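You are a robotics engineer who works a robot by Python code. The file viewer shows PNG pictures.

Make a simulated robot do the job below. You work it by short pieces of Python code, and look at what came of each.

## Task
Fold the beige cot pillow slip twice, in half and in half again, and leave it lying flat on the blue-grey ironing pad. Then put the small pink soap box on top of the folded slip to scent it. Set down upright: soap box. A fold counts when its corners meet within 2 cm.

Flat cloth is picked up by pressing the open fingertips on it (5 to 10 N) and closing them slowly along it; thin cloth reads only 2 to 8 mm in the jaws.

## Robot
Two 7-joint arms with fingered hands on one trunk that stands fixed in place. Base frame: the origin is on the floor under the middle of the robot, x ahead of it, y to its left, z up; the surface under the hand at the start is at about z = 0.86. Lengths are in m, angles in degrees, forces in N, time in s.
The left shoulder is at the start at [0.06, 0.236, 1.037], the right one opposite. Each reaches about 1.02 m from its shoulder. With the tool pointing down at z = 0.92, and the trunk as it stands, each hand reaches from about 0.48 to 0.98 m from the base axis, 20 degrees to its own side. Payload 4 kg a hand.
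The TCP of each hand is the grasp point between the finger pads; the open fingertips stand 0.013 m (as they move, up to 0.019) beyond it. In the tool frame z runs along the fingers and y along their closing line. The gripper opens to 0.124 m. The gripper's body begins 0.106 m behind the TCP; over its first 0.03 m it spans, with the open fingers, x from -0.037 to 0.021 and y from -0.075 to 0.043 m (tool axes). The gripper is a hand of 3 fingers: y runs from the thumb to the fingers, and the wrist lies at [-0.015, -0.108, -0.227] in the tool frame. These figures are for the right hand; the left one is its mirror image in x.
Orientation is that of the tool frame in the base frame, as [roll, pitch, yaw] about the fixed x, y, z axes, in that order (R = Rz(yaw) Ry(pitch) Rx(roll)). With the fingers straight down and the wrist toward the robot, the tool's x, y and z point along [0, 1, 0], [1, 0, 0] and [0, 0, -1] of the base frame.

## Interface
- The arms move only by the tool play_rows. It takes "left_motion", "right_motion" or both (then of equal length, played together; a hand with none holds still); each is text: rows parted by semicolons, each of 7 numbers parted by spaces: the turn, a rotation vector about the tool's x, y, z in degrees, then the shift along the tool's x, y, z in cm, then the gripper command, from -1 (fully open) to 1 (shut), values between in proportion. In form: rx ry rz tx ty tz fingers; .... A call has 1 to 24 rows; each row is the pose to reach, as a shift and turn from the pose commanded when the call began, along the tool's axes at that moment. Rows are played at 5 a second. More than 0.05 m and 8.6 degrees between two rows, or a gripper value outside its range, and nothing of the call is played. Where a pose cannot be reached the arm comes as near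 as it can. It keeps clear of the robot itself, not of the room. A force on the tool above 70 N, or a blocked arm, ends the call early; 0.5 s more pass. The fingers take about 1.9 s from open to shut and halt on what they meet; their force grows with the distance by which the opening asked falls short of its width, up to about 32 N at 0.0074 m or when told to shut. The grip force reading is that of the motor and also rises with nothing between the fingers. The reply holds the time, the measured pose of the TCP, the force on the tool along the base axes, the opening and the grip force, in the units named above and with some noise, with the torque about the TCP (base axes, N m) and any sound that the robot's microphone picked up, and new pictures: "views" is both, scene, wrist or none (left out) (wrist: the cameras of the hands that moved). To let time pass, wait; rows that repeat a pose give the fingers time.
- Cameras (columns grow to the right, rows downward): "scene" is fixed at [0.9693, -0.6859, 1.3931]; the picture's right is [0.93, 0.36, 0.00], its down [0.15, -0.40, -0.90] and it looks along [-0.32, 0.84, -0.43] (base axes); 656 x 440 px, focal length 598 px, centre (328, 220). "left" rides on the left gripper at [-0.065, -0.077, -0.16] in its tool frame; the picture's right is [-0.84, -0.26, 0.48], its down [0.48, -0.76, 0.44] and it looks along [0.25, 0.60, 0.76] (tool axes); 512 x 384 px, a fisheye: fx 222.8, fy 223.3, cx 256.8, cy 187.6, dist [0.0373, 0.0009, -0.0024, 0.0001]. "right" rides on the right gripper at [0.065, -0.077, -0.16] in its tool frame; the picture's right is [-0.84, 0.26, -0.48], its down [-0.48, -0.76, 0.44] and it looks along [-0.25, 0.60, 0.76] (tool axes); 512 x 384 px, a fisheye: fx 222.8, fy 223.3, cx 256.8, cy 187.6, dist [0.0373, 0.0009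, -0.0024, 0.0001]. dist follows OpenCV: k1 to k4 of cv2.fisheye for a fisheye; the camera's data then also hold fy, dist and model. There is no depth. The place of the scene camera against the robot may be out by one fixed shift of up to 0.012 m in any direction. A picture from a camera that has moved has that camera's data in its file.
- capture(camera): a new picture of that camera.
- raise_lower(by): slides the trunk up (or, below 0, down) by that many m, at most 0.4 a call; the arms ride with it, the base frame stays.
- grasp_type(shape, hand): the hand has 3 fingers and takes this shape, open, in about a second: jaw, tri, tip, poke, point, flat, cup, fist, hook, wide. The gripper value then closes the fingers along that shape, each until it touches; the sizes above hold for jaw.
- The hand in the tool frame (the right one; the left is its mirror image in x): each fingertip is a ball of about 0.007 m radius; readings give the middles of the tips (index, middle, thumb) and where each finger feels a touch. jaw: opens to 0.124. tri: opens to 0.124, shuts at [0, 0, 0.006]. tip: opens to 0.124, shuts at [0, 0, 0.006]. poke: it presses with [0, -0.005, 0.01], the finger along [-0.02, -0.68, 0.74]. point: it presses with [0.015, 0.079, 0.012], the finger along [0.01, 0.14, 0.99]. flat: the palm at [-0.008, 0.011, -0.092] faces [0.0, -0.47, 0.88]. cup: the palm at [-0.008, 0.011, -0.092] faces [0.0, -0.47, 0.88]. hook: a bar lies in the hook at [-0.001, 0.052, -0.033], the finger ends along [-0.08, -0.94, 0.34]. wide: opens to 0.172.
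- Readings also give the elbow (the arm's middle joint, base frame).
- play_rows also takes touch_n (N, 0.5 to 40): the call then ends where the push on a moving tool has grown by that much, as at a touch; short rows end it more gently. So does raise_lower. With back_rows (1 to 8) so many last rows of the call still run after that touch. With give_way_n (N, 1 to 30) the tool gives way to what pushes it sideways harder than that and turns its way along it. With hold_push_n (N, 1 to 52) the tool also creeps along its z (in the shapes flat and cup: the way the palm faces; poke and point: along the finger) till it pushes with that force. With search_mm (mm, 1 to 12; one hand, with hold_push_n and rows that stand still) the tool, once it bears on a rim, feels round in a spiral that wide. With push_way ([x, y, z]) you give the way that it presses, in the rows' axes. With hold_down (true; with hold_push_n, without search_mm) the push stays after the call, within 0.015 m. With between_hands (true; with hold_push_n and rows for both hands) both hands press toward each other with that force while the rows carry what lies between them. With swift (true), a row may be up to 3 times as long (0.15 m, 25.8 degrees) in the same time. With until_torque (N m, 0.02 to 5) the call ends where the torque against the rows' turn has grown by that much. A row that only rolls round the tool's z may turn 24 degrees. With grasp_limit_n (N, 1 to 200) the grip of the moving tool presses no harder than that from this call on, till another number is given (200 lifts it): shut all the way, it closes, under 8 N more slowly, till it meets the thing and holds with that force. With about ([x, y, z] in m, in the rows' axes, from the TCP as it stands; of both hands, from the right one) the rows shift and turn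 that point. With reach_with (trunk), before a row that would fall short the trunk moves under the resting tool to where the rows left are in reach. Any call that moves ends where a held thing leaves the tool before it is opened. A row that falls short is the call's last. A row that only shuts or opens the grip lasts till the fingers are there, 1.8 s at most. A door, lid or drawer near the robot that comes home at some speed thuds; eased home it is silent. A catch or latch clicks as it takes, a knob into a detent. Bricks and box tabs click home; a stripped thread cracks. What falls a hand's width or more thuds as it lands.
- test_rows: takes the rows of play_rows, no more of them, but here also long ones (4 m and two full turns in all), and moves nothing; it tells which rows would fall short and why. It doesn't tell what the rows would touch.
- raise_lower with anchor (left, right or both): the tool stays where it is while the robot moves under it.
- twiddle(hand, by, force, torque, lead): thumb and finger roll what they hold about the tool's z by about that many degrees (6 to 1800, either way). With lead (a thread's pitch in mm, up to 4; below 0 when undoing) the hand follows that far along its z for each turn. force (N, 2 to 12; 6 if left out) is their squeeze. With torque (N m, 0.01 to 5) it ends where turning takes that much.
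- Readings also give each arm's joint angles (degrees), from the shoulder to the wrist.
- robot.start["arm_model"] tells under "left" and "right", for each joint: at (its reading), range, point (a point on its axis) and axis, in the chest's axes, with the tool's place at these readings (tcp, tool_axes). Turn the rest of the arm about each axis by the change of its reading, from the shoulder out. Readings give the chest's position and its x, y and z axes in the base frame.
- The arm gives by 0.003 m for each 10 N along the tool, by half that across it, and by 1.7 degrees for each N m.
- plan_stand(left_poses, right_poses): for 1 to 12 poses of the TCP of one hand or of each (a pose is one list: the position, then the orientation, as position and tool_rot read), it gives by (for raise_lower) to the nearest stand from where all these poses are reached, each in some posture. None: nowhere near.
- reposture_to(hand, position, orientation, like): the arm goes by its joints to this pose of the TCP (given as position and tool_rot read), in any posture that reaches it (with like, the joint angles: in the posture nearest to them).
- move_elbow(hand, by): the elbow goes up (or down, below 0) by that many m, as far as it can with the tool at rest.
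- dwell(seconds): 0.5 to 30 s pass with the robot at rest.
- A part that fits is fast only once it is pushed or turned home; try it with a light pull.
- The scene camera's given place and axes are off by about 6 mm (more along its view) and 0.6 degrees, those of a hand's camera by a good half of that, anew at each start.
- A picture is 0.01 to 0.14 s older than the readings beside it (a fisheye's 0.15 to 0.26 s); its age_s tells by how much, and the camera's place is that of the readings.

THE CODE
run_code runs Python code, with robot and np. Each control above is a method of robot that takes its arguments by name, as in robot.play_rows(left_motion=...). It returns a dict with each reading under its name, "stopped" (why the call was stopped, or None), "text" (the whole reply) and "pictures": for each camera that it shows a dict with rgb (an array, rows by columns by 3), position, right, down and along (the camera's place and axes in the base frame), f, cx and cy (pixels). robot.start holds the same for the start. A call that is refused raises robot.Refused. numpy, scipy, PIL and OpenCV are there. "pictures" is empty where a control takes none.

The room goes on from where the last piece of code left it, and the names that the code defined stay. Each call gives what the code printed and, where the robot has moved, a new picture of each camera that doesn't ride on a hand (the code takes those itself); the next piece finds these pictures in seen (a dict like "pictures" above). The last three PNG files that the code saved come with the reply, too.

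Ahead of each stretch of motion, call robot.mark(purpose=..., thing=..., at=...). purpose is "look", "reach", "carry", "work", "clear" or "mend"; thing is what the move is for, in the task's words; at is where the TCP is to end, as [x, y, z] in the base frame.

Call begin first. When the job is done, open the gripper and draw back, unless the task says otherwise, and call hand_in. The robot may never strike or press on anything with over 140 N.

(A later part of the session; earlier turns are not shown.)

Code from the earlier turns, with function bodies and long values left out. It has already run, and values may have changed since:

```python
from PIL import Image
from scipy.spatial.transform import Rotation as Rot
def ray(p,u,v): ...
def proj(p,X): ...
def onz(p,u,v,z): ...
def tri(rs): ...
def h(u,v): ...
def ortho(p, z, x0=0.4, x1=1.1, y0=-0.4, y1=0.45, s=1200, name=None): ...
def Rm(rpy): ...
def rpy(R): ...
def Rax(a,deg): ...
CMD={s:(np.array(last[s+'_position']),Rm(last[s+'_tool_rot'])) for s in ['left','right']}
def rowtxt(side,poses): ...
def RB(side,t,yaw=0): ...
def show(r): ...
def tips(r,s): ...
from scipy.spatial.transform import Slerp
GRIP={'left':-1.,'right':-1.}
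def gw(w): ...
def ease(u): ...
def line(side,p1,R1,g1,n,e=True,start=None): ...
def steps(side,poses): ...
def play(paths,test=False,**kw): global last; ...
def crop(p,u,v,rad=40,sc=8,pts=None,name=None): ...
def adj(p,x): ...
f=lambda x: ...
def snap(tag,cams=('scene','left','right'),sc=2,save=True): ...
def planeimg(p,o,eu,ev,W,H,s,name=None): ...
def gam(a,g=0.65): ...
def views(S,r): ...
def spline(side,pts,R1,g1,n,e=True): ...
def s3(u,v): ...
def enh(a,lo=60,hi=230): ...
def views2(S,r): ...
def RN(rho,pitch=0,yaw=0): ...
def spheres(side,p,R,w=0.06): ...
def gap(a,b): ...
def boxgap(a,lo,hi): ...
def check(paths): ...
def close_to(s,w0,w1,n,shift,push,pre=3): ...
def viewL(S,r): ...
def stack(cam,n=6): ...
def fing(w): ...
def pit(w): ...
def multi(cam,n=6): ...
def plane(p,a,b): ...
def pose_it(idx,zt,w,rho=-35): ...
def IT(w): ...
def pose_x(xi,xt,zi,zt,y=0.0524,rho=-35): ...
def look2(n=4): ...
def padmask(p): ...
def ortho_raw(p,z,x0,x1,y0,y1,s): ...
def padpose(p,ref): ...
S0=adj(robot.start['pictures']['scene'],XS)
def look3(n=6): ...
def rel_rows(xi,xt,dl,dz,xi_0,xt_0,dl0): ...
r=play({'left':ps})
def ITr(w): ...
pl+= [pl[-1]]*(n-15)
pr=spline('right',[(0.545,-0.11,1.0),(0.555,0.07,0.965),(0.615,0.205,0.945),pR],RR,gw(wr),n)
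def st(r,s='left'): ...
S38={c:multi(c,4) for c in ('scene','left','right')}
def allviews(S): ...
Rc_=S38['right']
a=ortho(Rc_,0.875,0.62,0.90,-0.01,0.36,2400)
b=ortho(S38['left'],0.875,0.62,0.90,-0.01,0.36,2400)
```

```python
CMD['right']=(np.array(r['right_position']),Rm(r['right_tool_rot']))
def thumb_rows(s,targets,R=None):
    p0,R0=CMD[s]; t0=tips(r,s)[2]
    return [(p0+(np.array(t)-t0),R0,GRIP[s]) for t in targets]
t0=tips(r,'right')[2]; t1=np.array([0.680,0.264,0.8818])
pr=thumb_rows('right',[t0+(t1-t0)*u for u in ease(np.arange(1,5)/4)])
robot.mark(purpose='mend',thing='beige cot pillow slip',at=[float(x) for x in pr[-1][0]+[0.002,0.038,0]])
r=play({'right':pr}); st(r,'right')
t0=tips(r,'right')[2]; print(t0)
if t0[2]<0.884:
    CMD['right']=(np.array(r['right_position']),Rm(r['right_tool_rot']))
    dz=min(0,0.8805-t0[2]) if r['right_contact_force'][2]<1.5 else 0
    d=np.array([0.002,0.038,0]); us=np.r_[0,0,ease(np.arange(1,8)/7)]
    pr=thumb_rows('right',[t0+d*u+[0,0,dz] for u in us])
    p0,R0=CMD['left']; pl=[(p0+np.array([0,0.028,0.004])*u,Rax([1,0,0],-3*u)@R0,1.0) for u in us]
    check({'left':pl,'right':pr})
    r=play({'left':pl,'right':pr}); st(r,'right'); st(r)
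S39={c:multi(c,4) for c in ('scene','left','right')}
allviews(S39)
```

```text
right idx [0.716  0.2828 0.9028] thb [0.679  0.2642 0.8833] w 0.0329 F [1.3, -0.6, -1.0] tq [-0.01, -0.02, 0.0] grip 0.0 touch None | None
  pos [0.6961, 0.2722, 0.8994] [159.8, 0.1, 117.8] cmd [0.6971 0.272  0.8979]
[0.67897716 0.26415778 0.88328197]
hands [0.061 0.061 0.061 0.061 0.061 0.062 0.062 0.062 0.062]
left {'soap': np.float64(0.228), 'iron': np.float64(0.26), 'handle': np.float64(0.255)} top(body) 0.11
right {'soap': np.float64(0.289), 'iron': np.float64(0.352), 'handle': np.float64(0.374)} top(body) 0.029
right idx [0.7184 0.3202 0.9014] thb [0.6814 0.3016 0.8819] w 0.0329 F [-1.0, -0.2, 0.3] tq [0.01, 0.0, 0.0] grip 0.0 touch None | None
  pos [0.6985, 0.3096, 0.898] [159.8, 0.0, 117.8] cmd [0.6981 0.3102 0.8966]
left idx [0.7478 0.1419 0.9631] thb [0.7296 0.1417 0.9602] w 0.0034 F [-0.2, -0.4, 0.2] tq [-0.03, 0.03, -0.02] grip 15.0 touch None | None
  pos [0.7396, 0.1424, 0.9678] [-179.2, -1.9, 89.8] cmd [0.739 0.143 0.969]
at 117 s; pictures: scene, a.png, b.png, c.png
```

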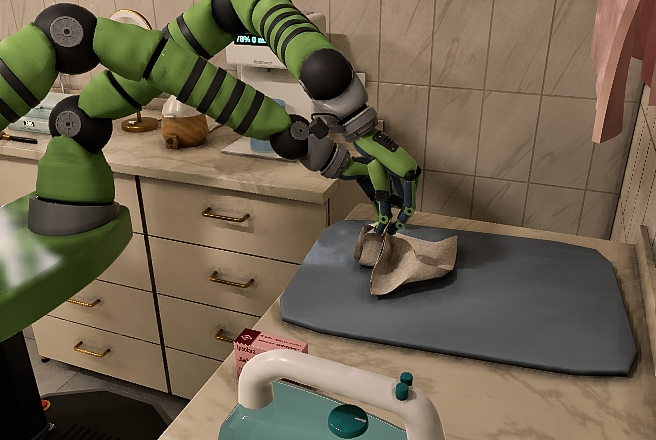

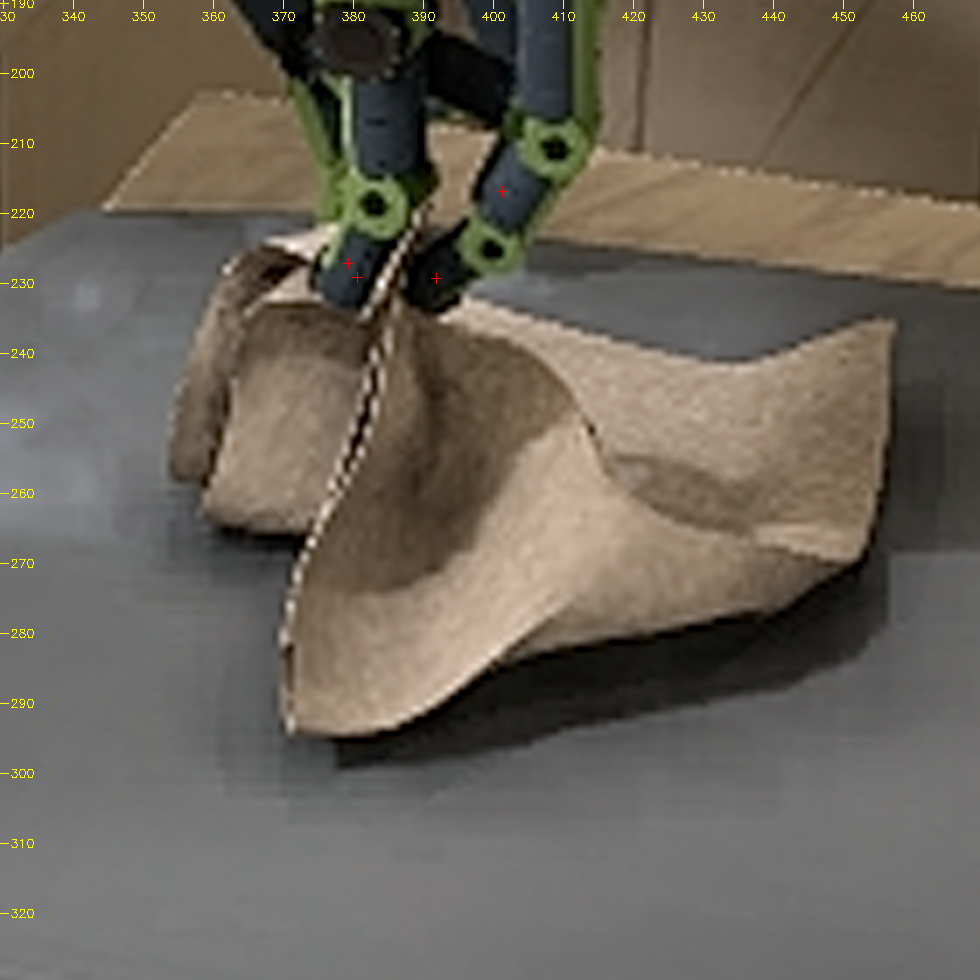

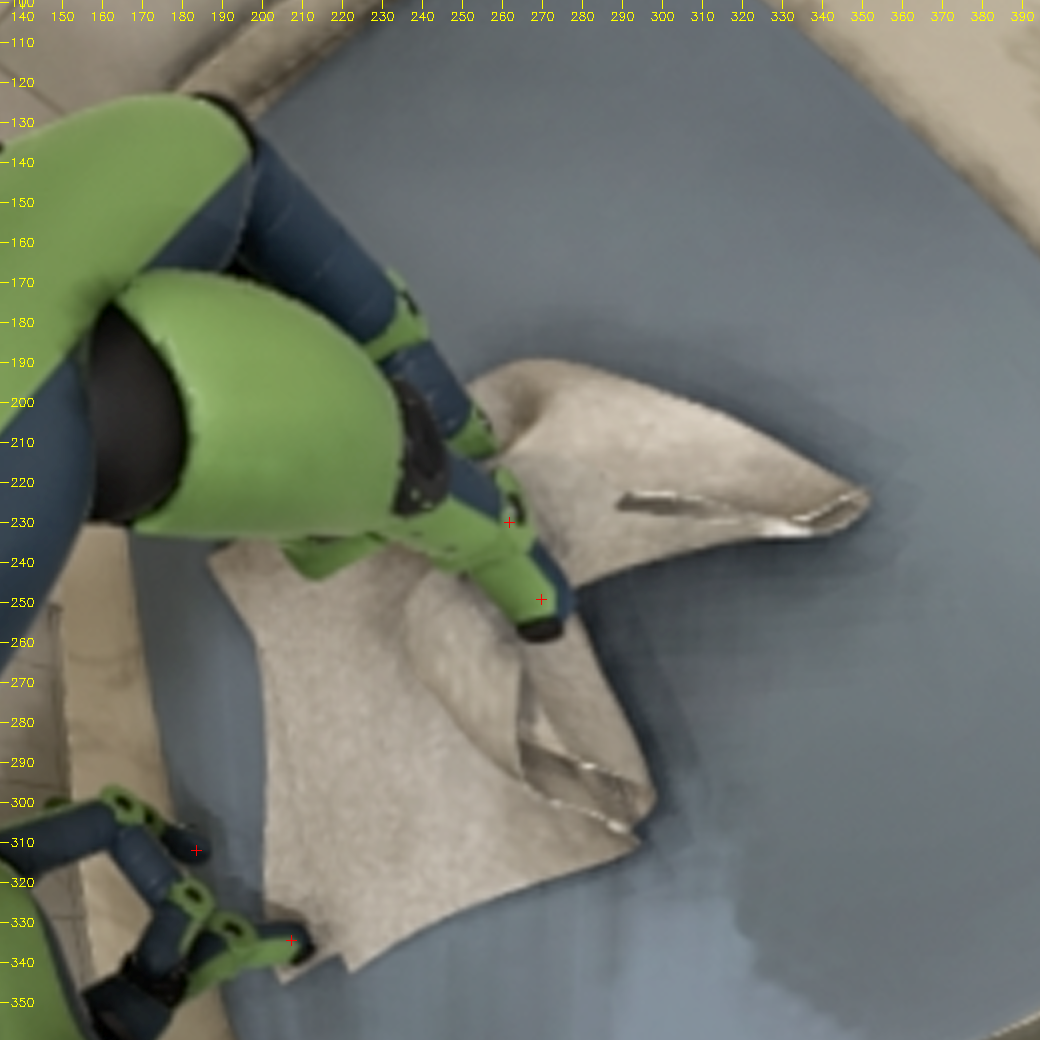

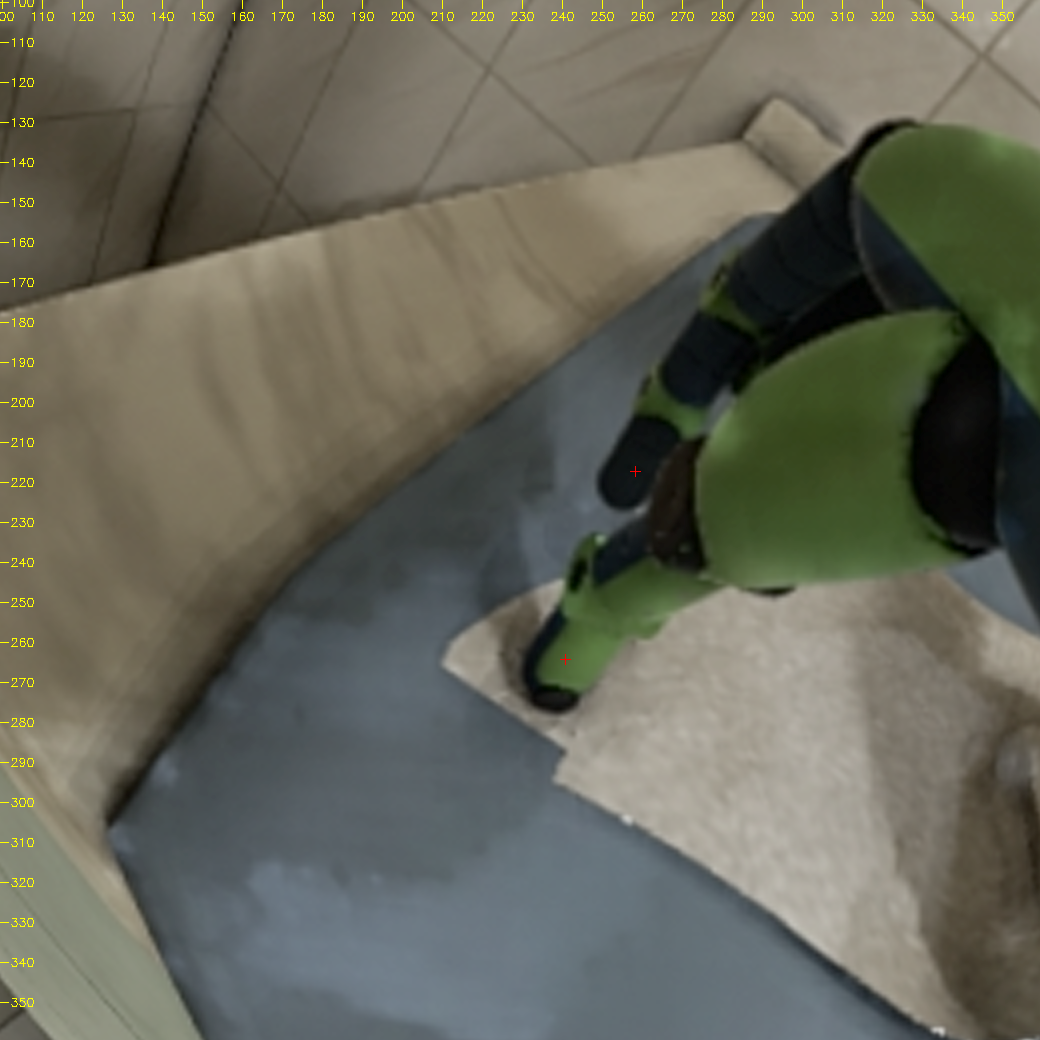

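```python
print([np.round(onz(S39['right'],*uv,0.875),4) for uv in [(237.7,294.5),(209.5,265.5)]])
CMD['right']=(np.array(r['right_position']),Rm(r['right_tool_rot']))
t0=tips(r,'right')[2]
pr=thumb_rows('right',[(0.681,0.294,0.885),(0.6805,0.280,0.8865),(0.680,0.268,0.8855),(0.680,0.265,0.8825),(0.680,0.265,0.8800),(0.680,0.265,0.8795),(0.680,0.265,0.8795)])
robot.mark(purpose='mend',thing='beige cot pillow slip',at=[float(x) for x in pr[-1][0]])
r=play({'right':pr}); st(r,'right')
```

```text
[array([0.6624, 0.2866, 0.875 ]), array([0.6625, 0.3182, 0.875 ])]
right idx [0.7176 0.2837 0.8989] thb [0.6804 0.2647 0.88  ] w 0.0316 F [-0.7, -0.2, 1.4] tq [0.02, 0.03, -0.03] grip 0.1 touch None | None
  pos [0.6977, 0.2731, 0.8955] [159.8, 0.0, 117.8] cmd [0.6971 0.273  0.8956]
at 119 s; pictures: scene
```

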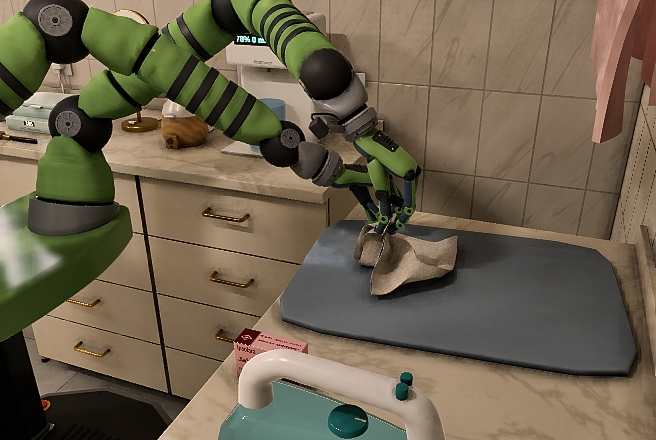

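```python
p0,R0=CMD['right']; g=GRIP['right']
pr=[(p0+np.array([0.001,0.032,0])*u+[0,0,-0.0007],R0,g) for u in ease(np.arange(1,7)/6)]
robot.mark(purpose='mend',thing='beige cot pillow slip',at=[float(x) for x in pr[-1][0]])
r=play({'right':pr}); st(r,'right')
S40={c:multi(c,4) for c in ('scene','left','right')}
allviews(S40); print(padpose(S40['scene'],S0))
```

```text
right idx [0.7191 0.3147 0.8976] thb [0.6815 0.2949 0.8785] w 0.0323 F [0.4, -1.6, 4.5] tq [-0.03, 0.06, 0.02] grip 0.2 touch None | None
  pos [0.6992, 0.3041, 0.8943] [159.9, 0.1, 117.9] cmd [0.6981 0.305  0.8949]
[1.9  0.85 1.43]
at 121 s; pictures: scene, a.png, b.png, c.png
```

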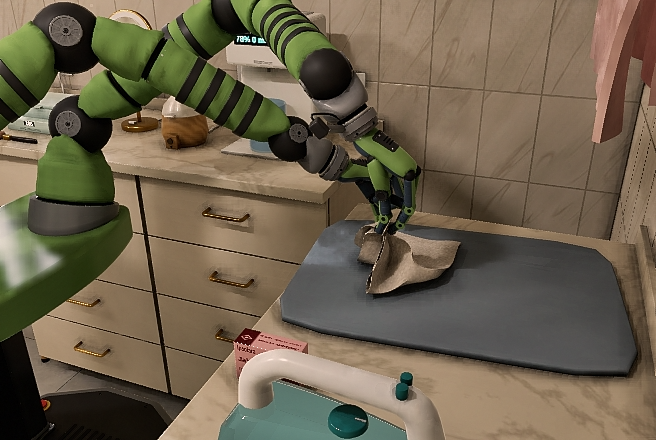

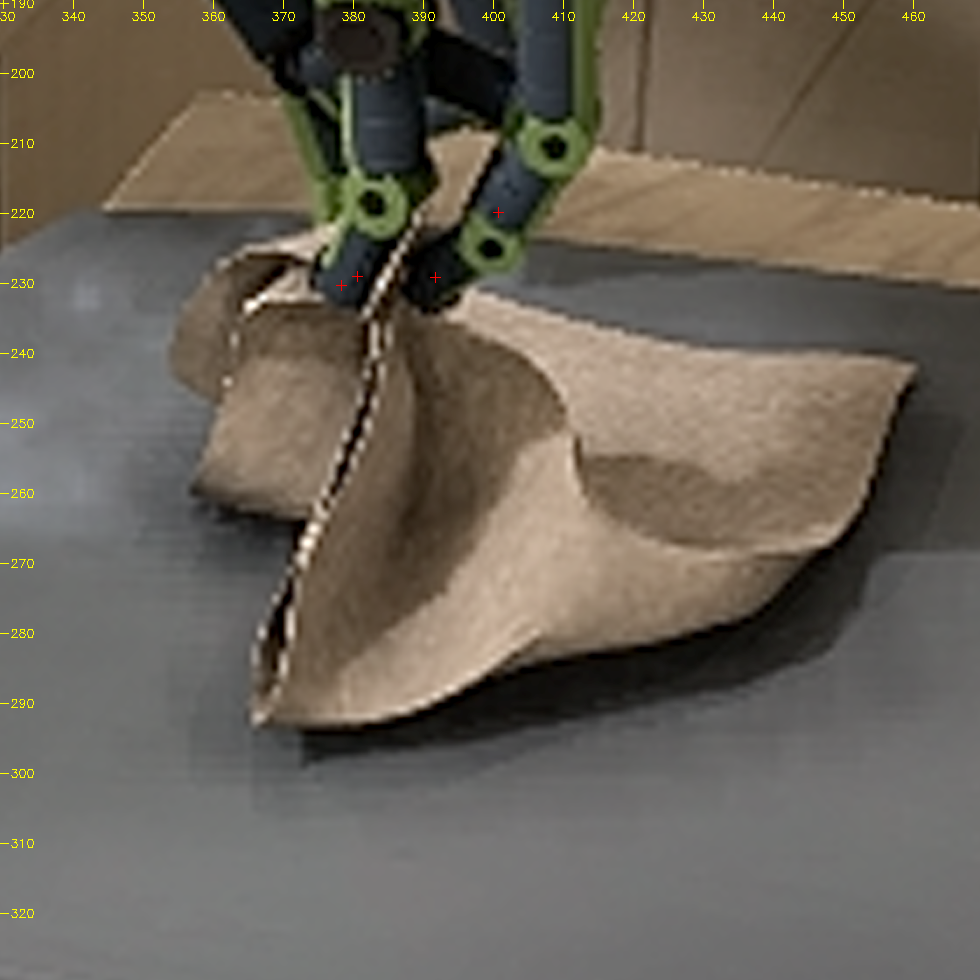

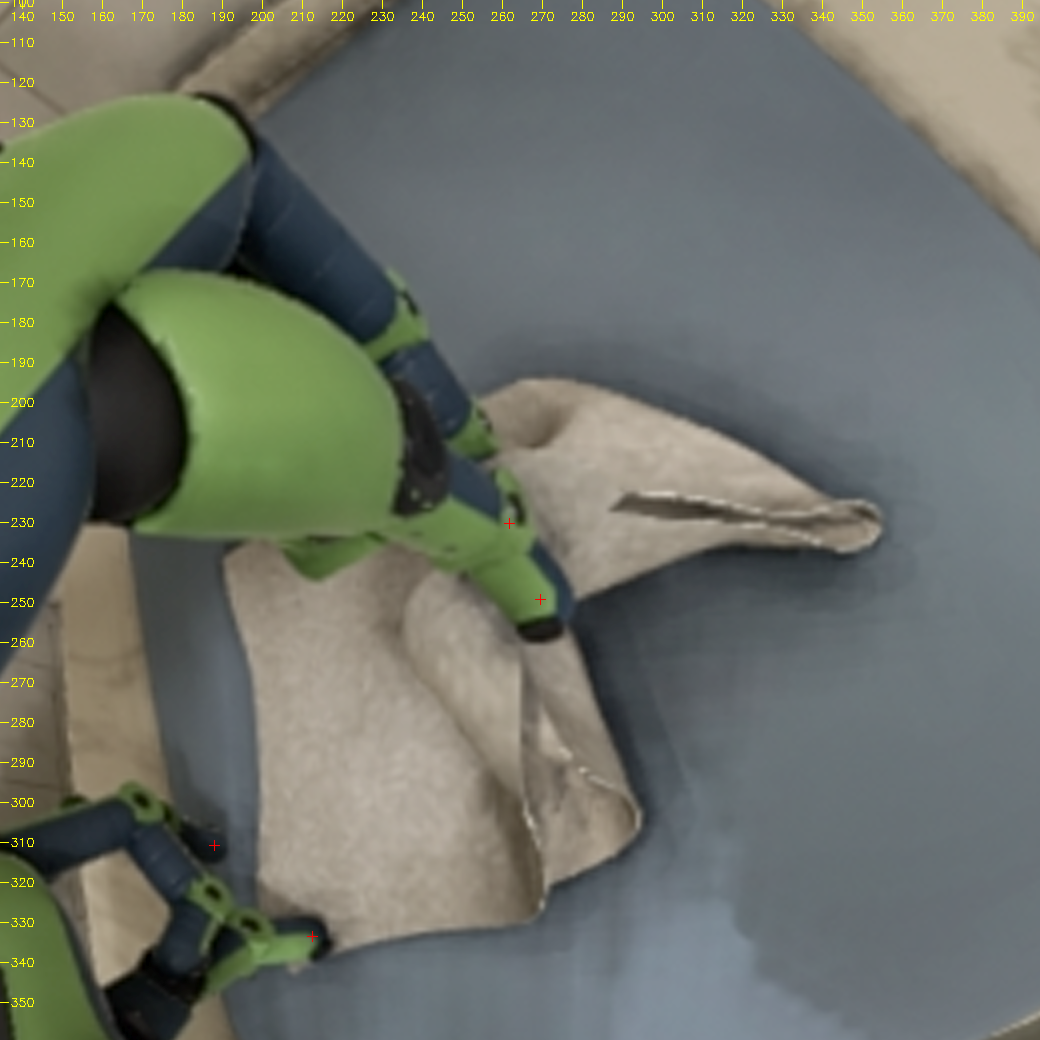

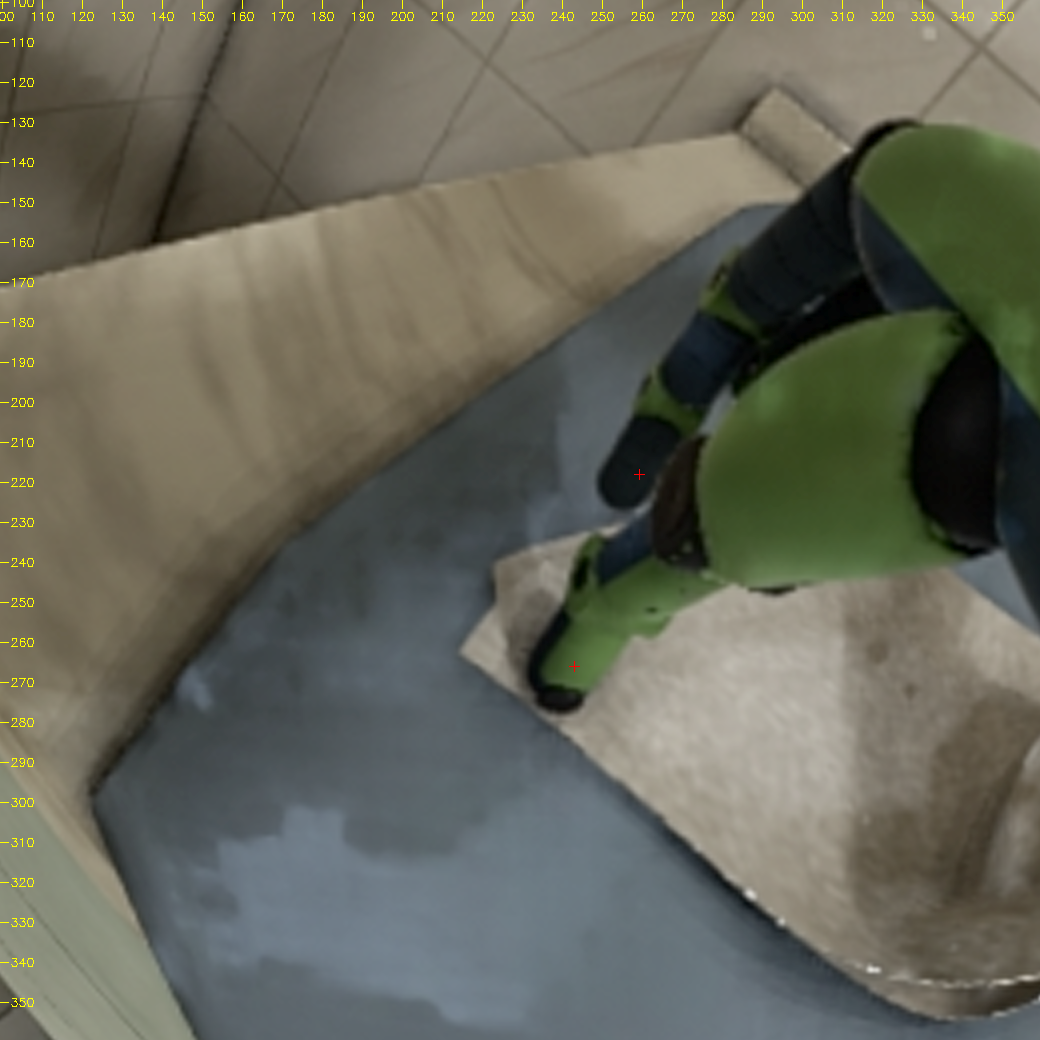

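```python
M={c:multi(c,8) for c in ('left','right')}
print([np.round(onz(M['right'],*uv,0.875),4) for uv in [(214,262),(222.7,240),(223,251)]])
a=gam(crop(M['right'],240,255,40,11),0.9); b=gam(crop(M['left'],215,330,40,11),0.9)
Image.fromarray(np.hstack([a,b])).save('a.png')
a=ortho(M['right'],0.875,0.62,0.90,0.05,0.36,2800); b=ortho(M['left'],0.875,0.62,0.90,0.05,0.36,2800)
Image.fromarray(gam(np.hstack([a,b]),0.8)).save('o.png')
```

```text
[array([0.6654, 0.3134, 0.875 ]), array([0.6888, 0.3229, 0.875 ]), array([0.6803, 0.3155, 0.875 ])]
at 121 s; pictures: a.png, o.png
```

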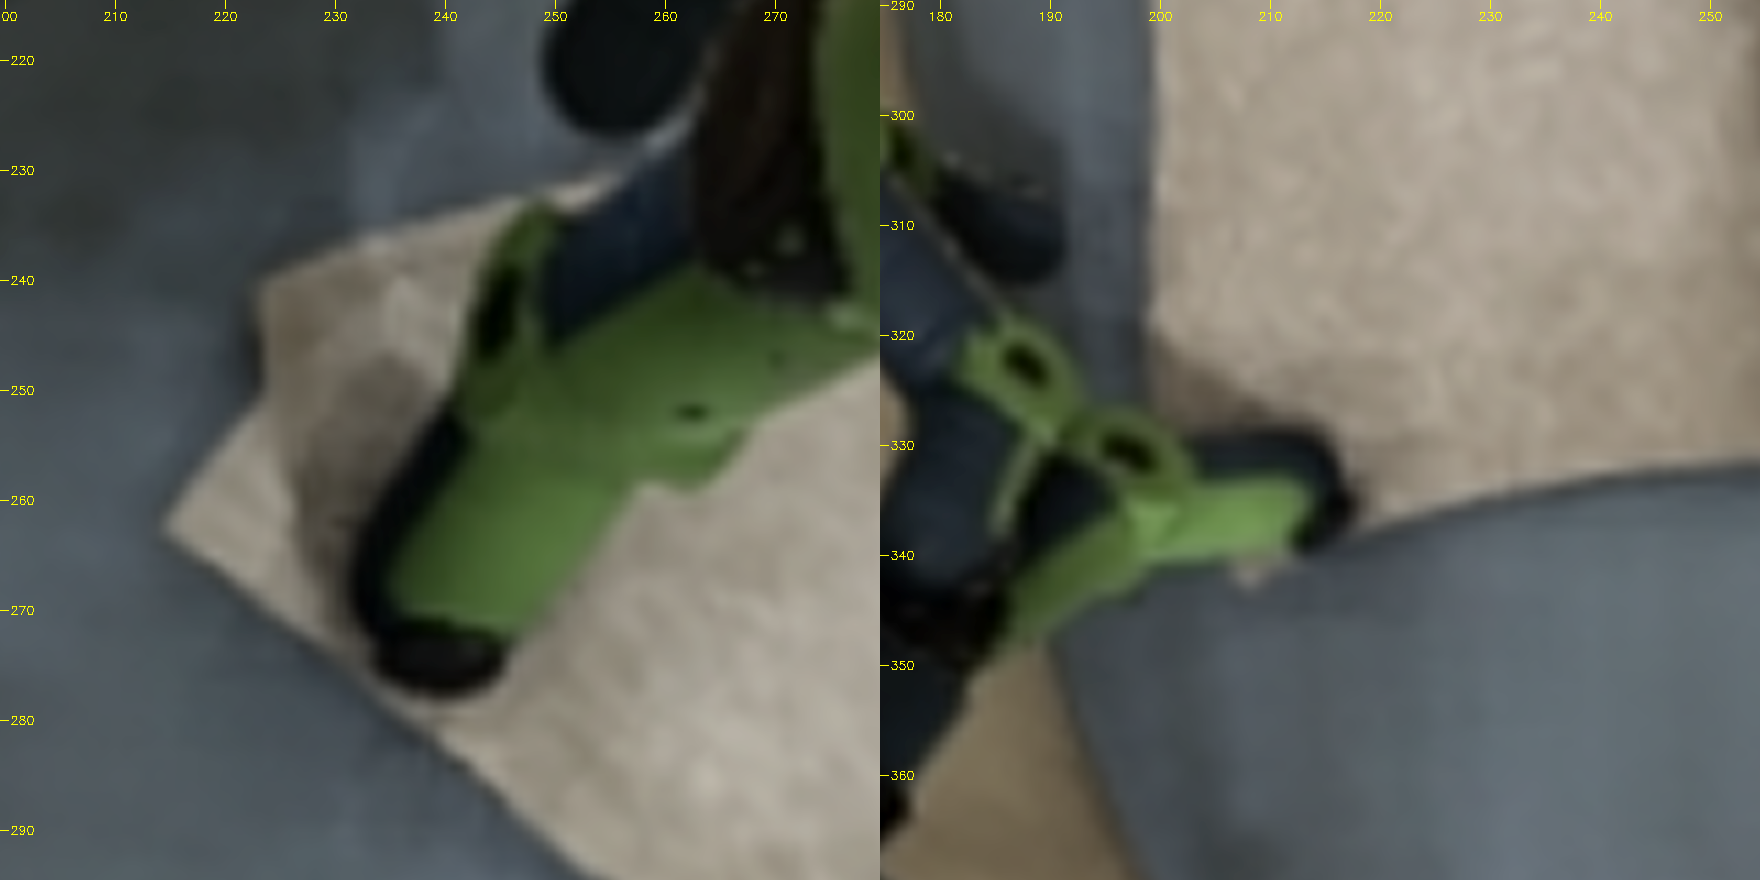

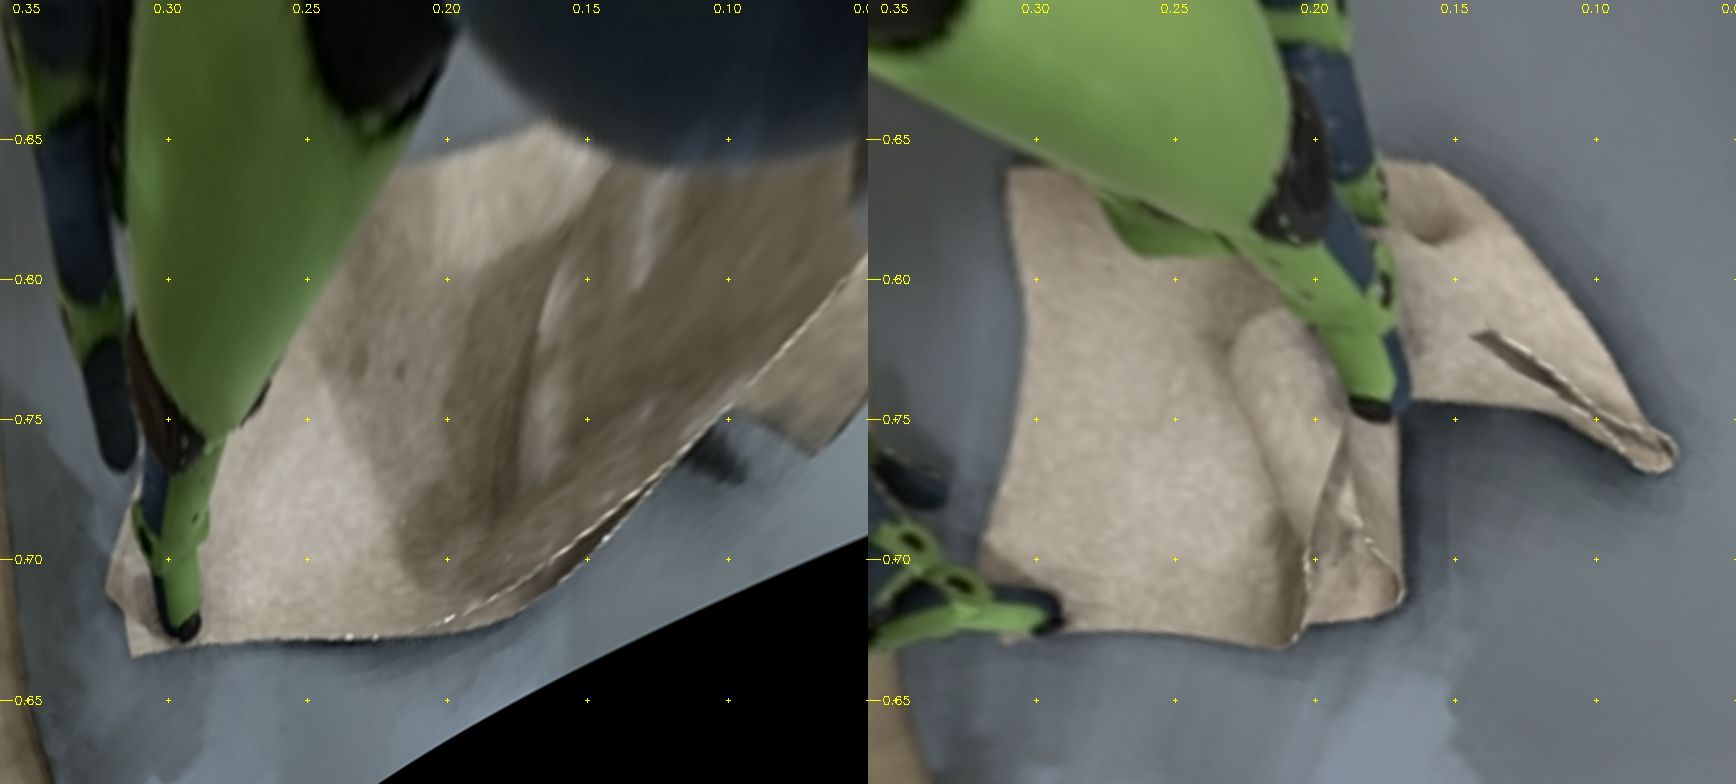

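```python
P,L=S40['scene'],S40['left']
for nm,a,b in [('C',(366,292),(354,230)),('edge',(378,255),(318,228)),('Tcorner',(381,235),(289,226))]:
    print(nm,tri([ray(P,*a),ray(L,*b)]))
def Rzy(z,y):
    z=np.array(z,float);z/=np.linalg.norm(z); y=np.array(y,float); y-=z*(y@z); y/=np.linalg.norm(y); return np.stack([np.cross(y,z),y,z],1)
def eul(R): return [float(x) for x in Rot.from_matrix(R).as_euler('xyz',degrees=True)]
Rg=Rzy((0.28,0.45,-0.85),(0.9,-0.35,0.1))
for t,roll in [(45,0),(55,0),(45,-20),(55,-25),(35,0)]:
    Re=RB('right',t)@Rax([0,0,1],roll)
    ps=[(np.array([0.62,0.15,0.96]),RN(-15,18,5),0),(np.array([0.745,0.11,0.897]),Rg,0),(np.array([0.815,0.16,0.97]),Slerp([0,1],Rot.from_matrix([Rg,Re]))(0.6).as_matrix(),0),(np.array([0.812,0.285,0.905]),Re,0)]
    print(t,roll,np.round(Re[:,1],2)); q=robot.test_rows(right_motion=rowtxt('right',ps)); print(q['text'].split('\n')[0][:400])
```

```text
C (array([0.73141555, 0.07191357, 0.88529569]), [np.float64(0.0017206559190523043), np.float64(0.0017206559190521325)])
edge (array([0.7374241 , 0.10114508, 0.93542333]), [np.float64(0.0011094814887628252), np.float64(0.0011094814887630034)])
Tcorner (array([0.73831275, 0.1171914 , 0.96352561]), [np.float64(0.0008386219322221836), np.float64(0.0008386219322221418)])
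45 0 [0. 1. 0.]
right hand would fall short: row 3, 4 (row 3: the arm would meet the other arm; short by 0.05 m and 33.0 degrees; the last pose is in reach with the trunk moved by 0.05 m; with reach_with the robot looks for a place from which the rows are in reach)
55 0 [0. 1. 0.]
right hand would fall short: row 3, 4 (row 3: the arm would meet the other arm; short by 0.036 m and 25.0 degrees; another posture of the arm reaches the last pose; with reach_with the robot looks for a place from which the rows are in reach)
45 -20 [-0.24  0.94 -0.24]
right hand would fall short: row 3, 4 (row 3: the arm would meet the other arm; short by 0.056 m and 42.0 degrees; the last pose is in reach with the trunk moved by 0.05 m; with reach_with the robot looks for a place from which the rows are in reach)
55 -25 [-0.24  0.91 -0.35]
right hand would fall short: row 3, 4 (row 3: the arm would meet the other arm; short by 0.055 m and 44.0 degrees; the last pose is in reach with the trunk moved by 0.05 m; with reach_with the robot looks for a place from which the rows are in reach)
35 0 [0. 1. 0.]
right hand would fall short: row 3, 4 (row 3: the arm would meet the other arm; short by 0.054 m and 35.0 degrees; the last pose is in reach with the trunk moved by 0.1 m; with reach_with the robot looks for a place from which the rows are in reach)
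at 121 s; pictures: scene
```

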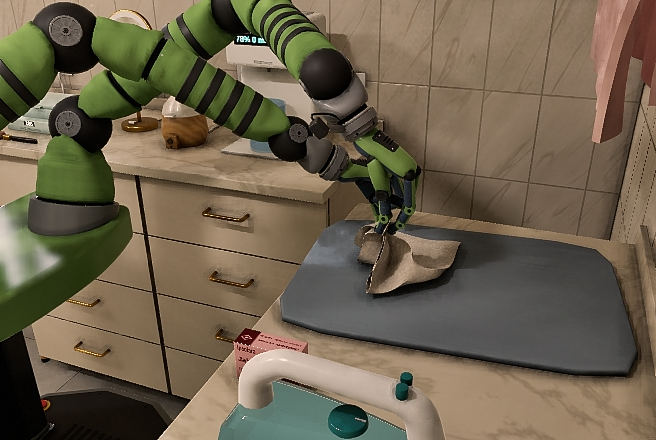

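```python
def lp(p,rho,pitch=-1,yaw=0): return (np.array(p),RN(rho,pitch,yaw),1.0)
for t,roll in [(45,0),(55,0),(45,-20),(55,-25),(65,-25),(35,0)]:
    Re=RB('right',t)@Rax([0,0,1],roll)
    ps=[(np.array([0.61,0.15,0.96]),RN(-15,18,5),0),(np.array([0.66,0.07,0.96]),Rg,0),(np.array([0.745,0.11,0.897]),Rg,0),(np.array([0.815,0.16,0.97]),Slerp([0,1],Rot.from_matrix([Rg,Re]))(0.6).as_matrix(),0),(np.array([0.812,0.285,0.905]),Re,0)]
    pl=[lp((0.737,0.165,0.965),0),lp((0.735,0.185,0.965),40),lp((0.735,0.185,0.965),40),lp((0.728,0.21,0.975),58),lp((0.718,0.275,0.92),80)]
    print(t,roll,np.round(Re[:,1],2)); check({'left':pl,'right':ps}); q=robot.test_rows(right_motion=rowtxt('right',ps),left_motion=rowtxt('left',pl)); print([l[:330] for l in q['text'].split('\n') if 'fingertips' not in l])
```

```text
45 0 [0. 1. 0.]
hands [0.025 0.11  0.065 0.057 0.003]
left {'soap': np.float64(0.276), 'iron': np.float64(0.316), 'handle': np.float64(0.317)} top(body) 0.024
right {'soap': np.float64(0.151), 'iron': np.float64(0.201), 'handle': np.float64(0.22)} top(body) 0.032
['every row is in reach']
55 0 [0. 1. 0.]
hands [ 0.025  0.11   0.065  0.053 -0.004]
left {'soap': np.float64(0.276), 'iron': np.float64(0.316), 'handle': np.float64(0.317)} top(body) 0.024
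right {'soap': np.float64(0.151), 'iron': np.float64(0.201), 'handle': np.float64(0.22)} top(body) 0.032
['every row is in reach']
45 -20 [-0.24  0.94 -0.24]
hands [ 0.025  0.11   0.065  0.047 -0.012]
left {'soap': np.float64(0.276), 'iron': np.float64(0.316), 'handle': np.float64(0.317)} top(body) 0.024
right {'soap': np.float64(0.151), 'iron': np.float64(0.201), 'handle': np.float64(0.22)} top(body) 0.032
['every row is in reach']
55 -25 [-0.24  0.91 -0.35]
hands [ 0.025  0.11   0.065  0.04  -0.015]
left {'soap': np.float64(0.276), 'iron': np.float64(0.316), 'handle': np.float64(0.317)} top(body) 0.024
right {'soap': np.float64(0.151), 'iron': np.float64(0.201), 'handle': np.float64(0.22)} top(body) 0.025
['every row is in reach']
65 -25 [-0.18  0.91 -0.38]
hands [ 0.025  0.11   0.065  0.036 -0.011]
left {'soap': np.float64(0.276), 'iron': np.float64(0.316), 'handle': np.float64(0.317)} top(body) 0.024
right {'soap': np.float64(0.151), 'iron': np.float64(0.201), 'handle': np.float64(0.22)} top(body) 0.016
['every row is in reach']
35 0 [0. 1. 0.]
hands [0.025 0.11  0.065 0.062 0.01 ]
left {'soap': np.float64(0.276), 'iron': np.float64(0.316), 'handle': np.float64(0.317)} top(body) 0.024
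right {'soap': np.float64(0.151), 'iron': np.float64(0.201), 'handle': np.float64(0.22)} top(body) 0.032
['every row is in reach']
at 121 s; pictures: scene
```

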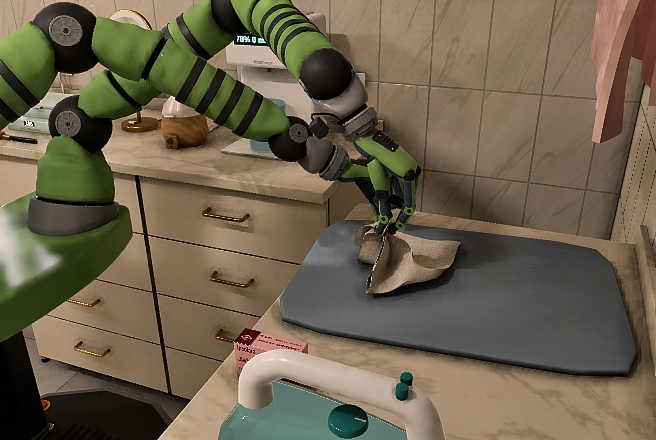

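```python
n=24
pL0,RL0=CMD['left']
# left: slack first, roll later
uy=np.interp(np.arange(1,n+1),[0,4,10,22,24],[0,0.35,0.38,1,1]); ur=ease(np.clip((np.arange(1,n+1)-10)/13,0,1))
pl=[(pL0+(np.array([0.736,0.178,0.968])-pL0)*a,Rax([1,0,0],-40*b)@RL0,1.0) for a,b in zip(uy,ur)]
pR0,RR0=CMD['right']; g0=GRIP['right']
pre=np.array([0.715,0.066,0.95])
CMD['right']=(pR0+[0,0,0.006],RR0)
pr=[(pR0,RR0,g0),(pR0+[0,0,0.0015],RR0,g0),(pR0+[0,0,0.006],RR0,g0)]+spline('right',[(0.672,0.292,0.928),(0.612,0.215,0.945),(0.603,0.11,0.955),(0.655,0.055,0.96),pre],Rg,gw(0.05),n-3)
CMD['right']=(pR0,RR0)
check({'left':pl,'right':pr})
for p,R,g in pr[::2]: print(np.round(p+R@IT((1-g)*0.062)[0],3),end=' ')
t=play({'left':pl,'right':pr},test=True)
```

```text
hands [0.059 0.057 0.053 0.052 0.051 0.049 0.049 0.054 0.058 0.049 0.043 0.044
 0.047 0.054 0.069 0.09  0.104 0.109 0.111 0.109 0.104 0.095 0.09  0.088]
left {'soap': np.float64(0.26), 'iron': np.float64(0.296), 'handle': np.float64(0.295)} top(body) 0.107
right {'soap': np.float64(0.141), 'iron': np.float64(0.189), 'handle': np.float64(0.204)} top(body) 0.027
[0.718 0.315 0.898] [0.718 0.315 0.904] [0.712 0.312 0.911] [0.695 0.302 0.93 ] [0.667 0.273 0.945] [0.641 0.228 0.948] [0.625 0.178 0.951] [0.626 0.127 0.955] [0.649 0.078 0.961] [0.689 0.049 0.96 ] [0.725 0.051 0.954] [0.743 0.056 0.95 ] {'left': (np.float64(0.0031), np.float64(4.1)), 'right': (np.float64(0.0264), np.float64(3.37))}
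every row is in reach
left fingertips at the last pose, as now bent (base frame): [[0.743, 0.173, 0.963], [0.733, 0.228, 1.017], [0.725, 0.172, 0.962]]
right fingertips at the last pose, as now bent (base frame): [[0.736, 0.06, 0.948], [0.689, 0.036, 0.993], [0.696, 0.079, 0.939]]
at 121 s; pictures: scene
```

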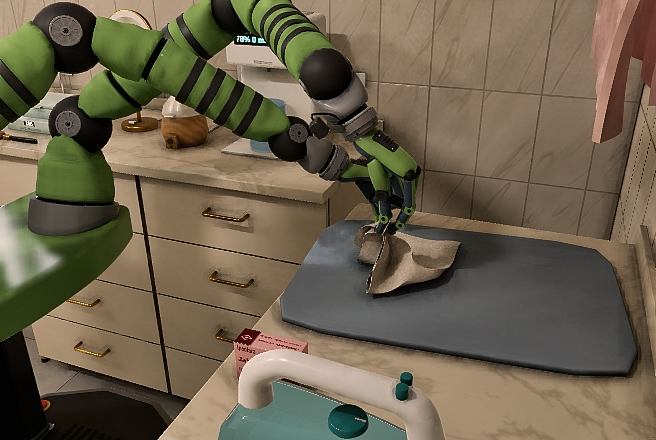

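```python
robot.mark(purpose='reach',thing='beige cot pillow slip',at=[float(x) for x in pre])
r=play({'left':pl,'right':pr}); st(r); st(r,'right')
S41={c:multi(c,4) for c in ('scene','left','right')}
allviews(S41)
```

```text
left idx [0.7435 0.1731 0.9631] thb [0.7253 0.1711 0.9612] w 0.0037 F [0.9, 0.5, -0.2] tq [0.02, 0.01, -0.01] grip 15.3 touch None | None
  pos [0.7353, 0.1765, 0.9665] [-179.0, 38.3, 90.0] cmd [0.736 0.178 0.968]
right idx [0.7471 0.0557 0.9482] thb [0.6889 0.0809 0.9394] w 0.0486 F [0.6, -0.3, -0.5] tq [0.01, 0.05, -0.02] grip 0.1 touch None | None
  pos [0.7162, 0.0651, 0.9486] [172.2, -30.8, 72.5] cmd [0.715 0.066 0.95 ]
at 131 s; pictures: scene, a.png, b.png, c.png
```

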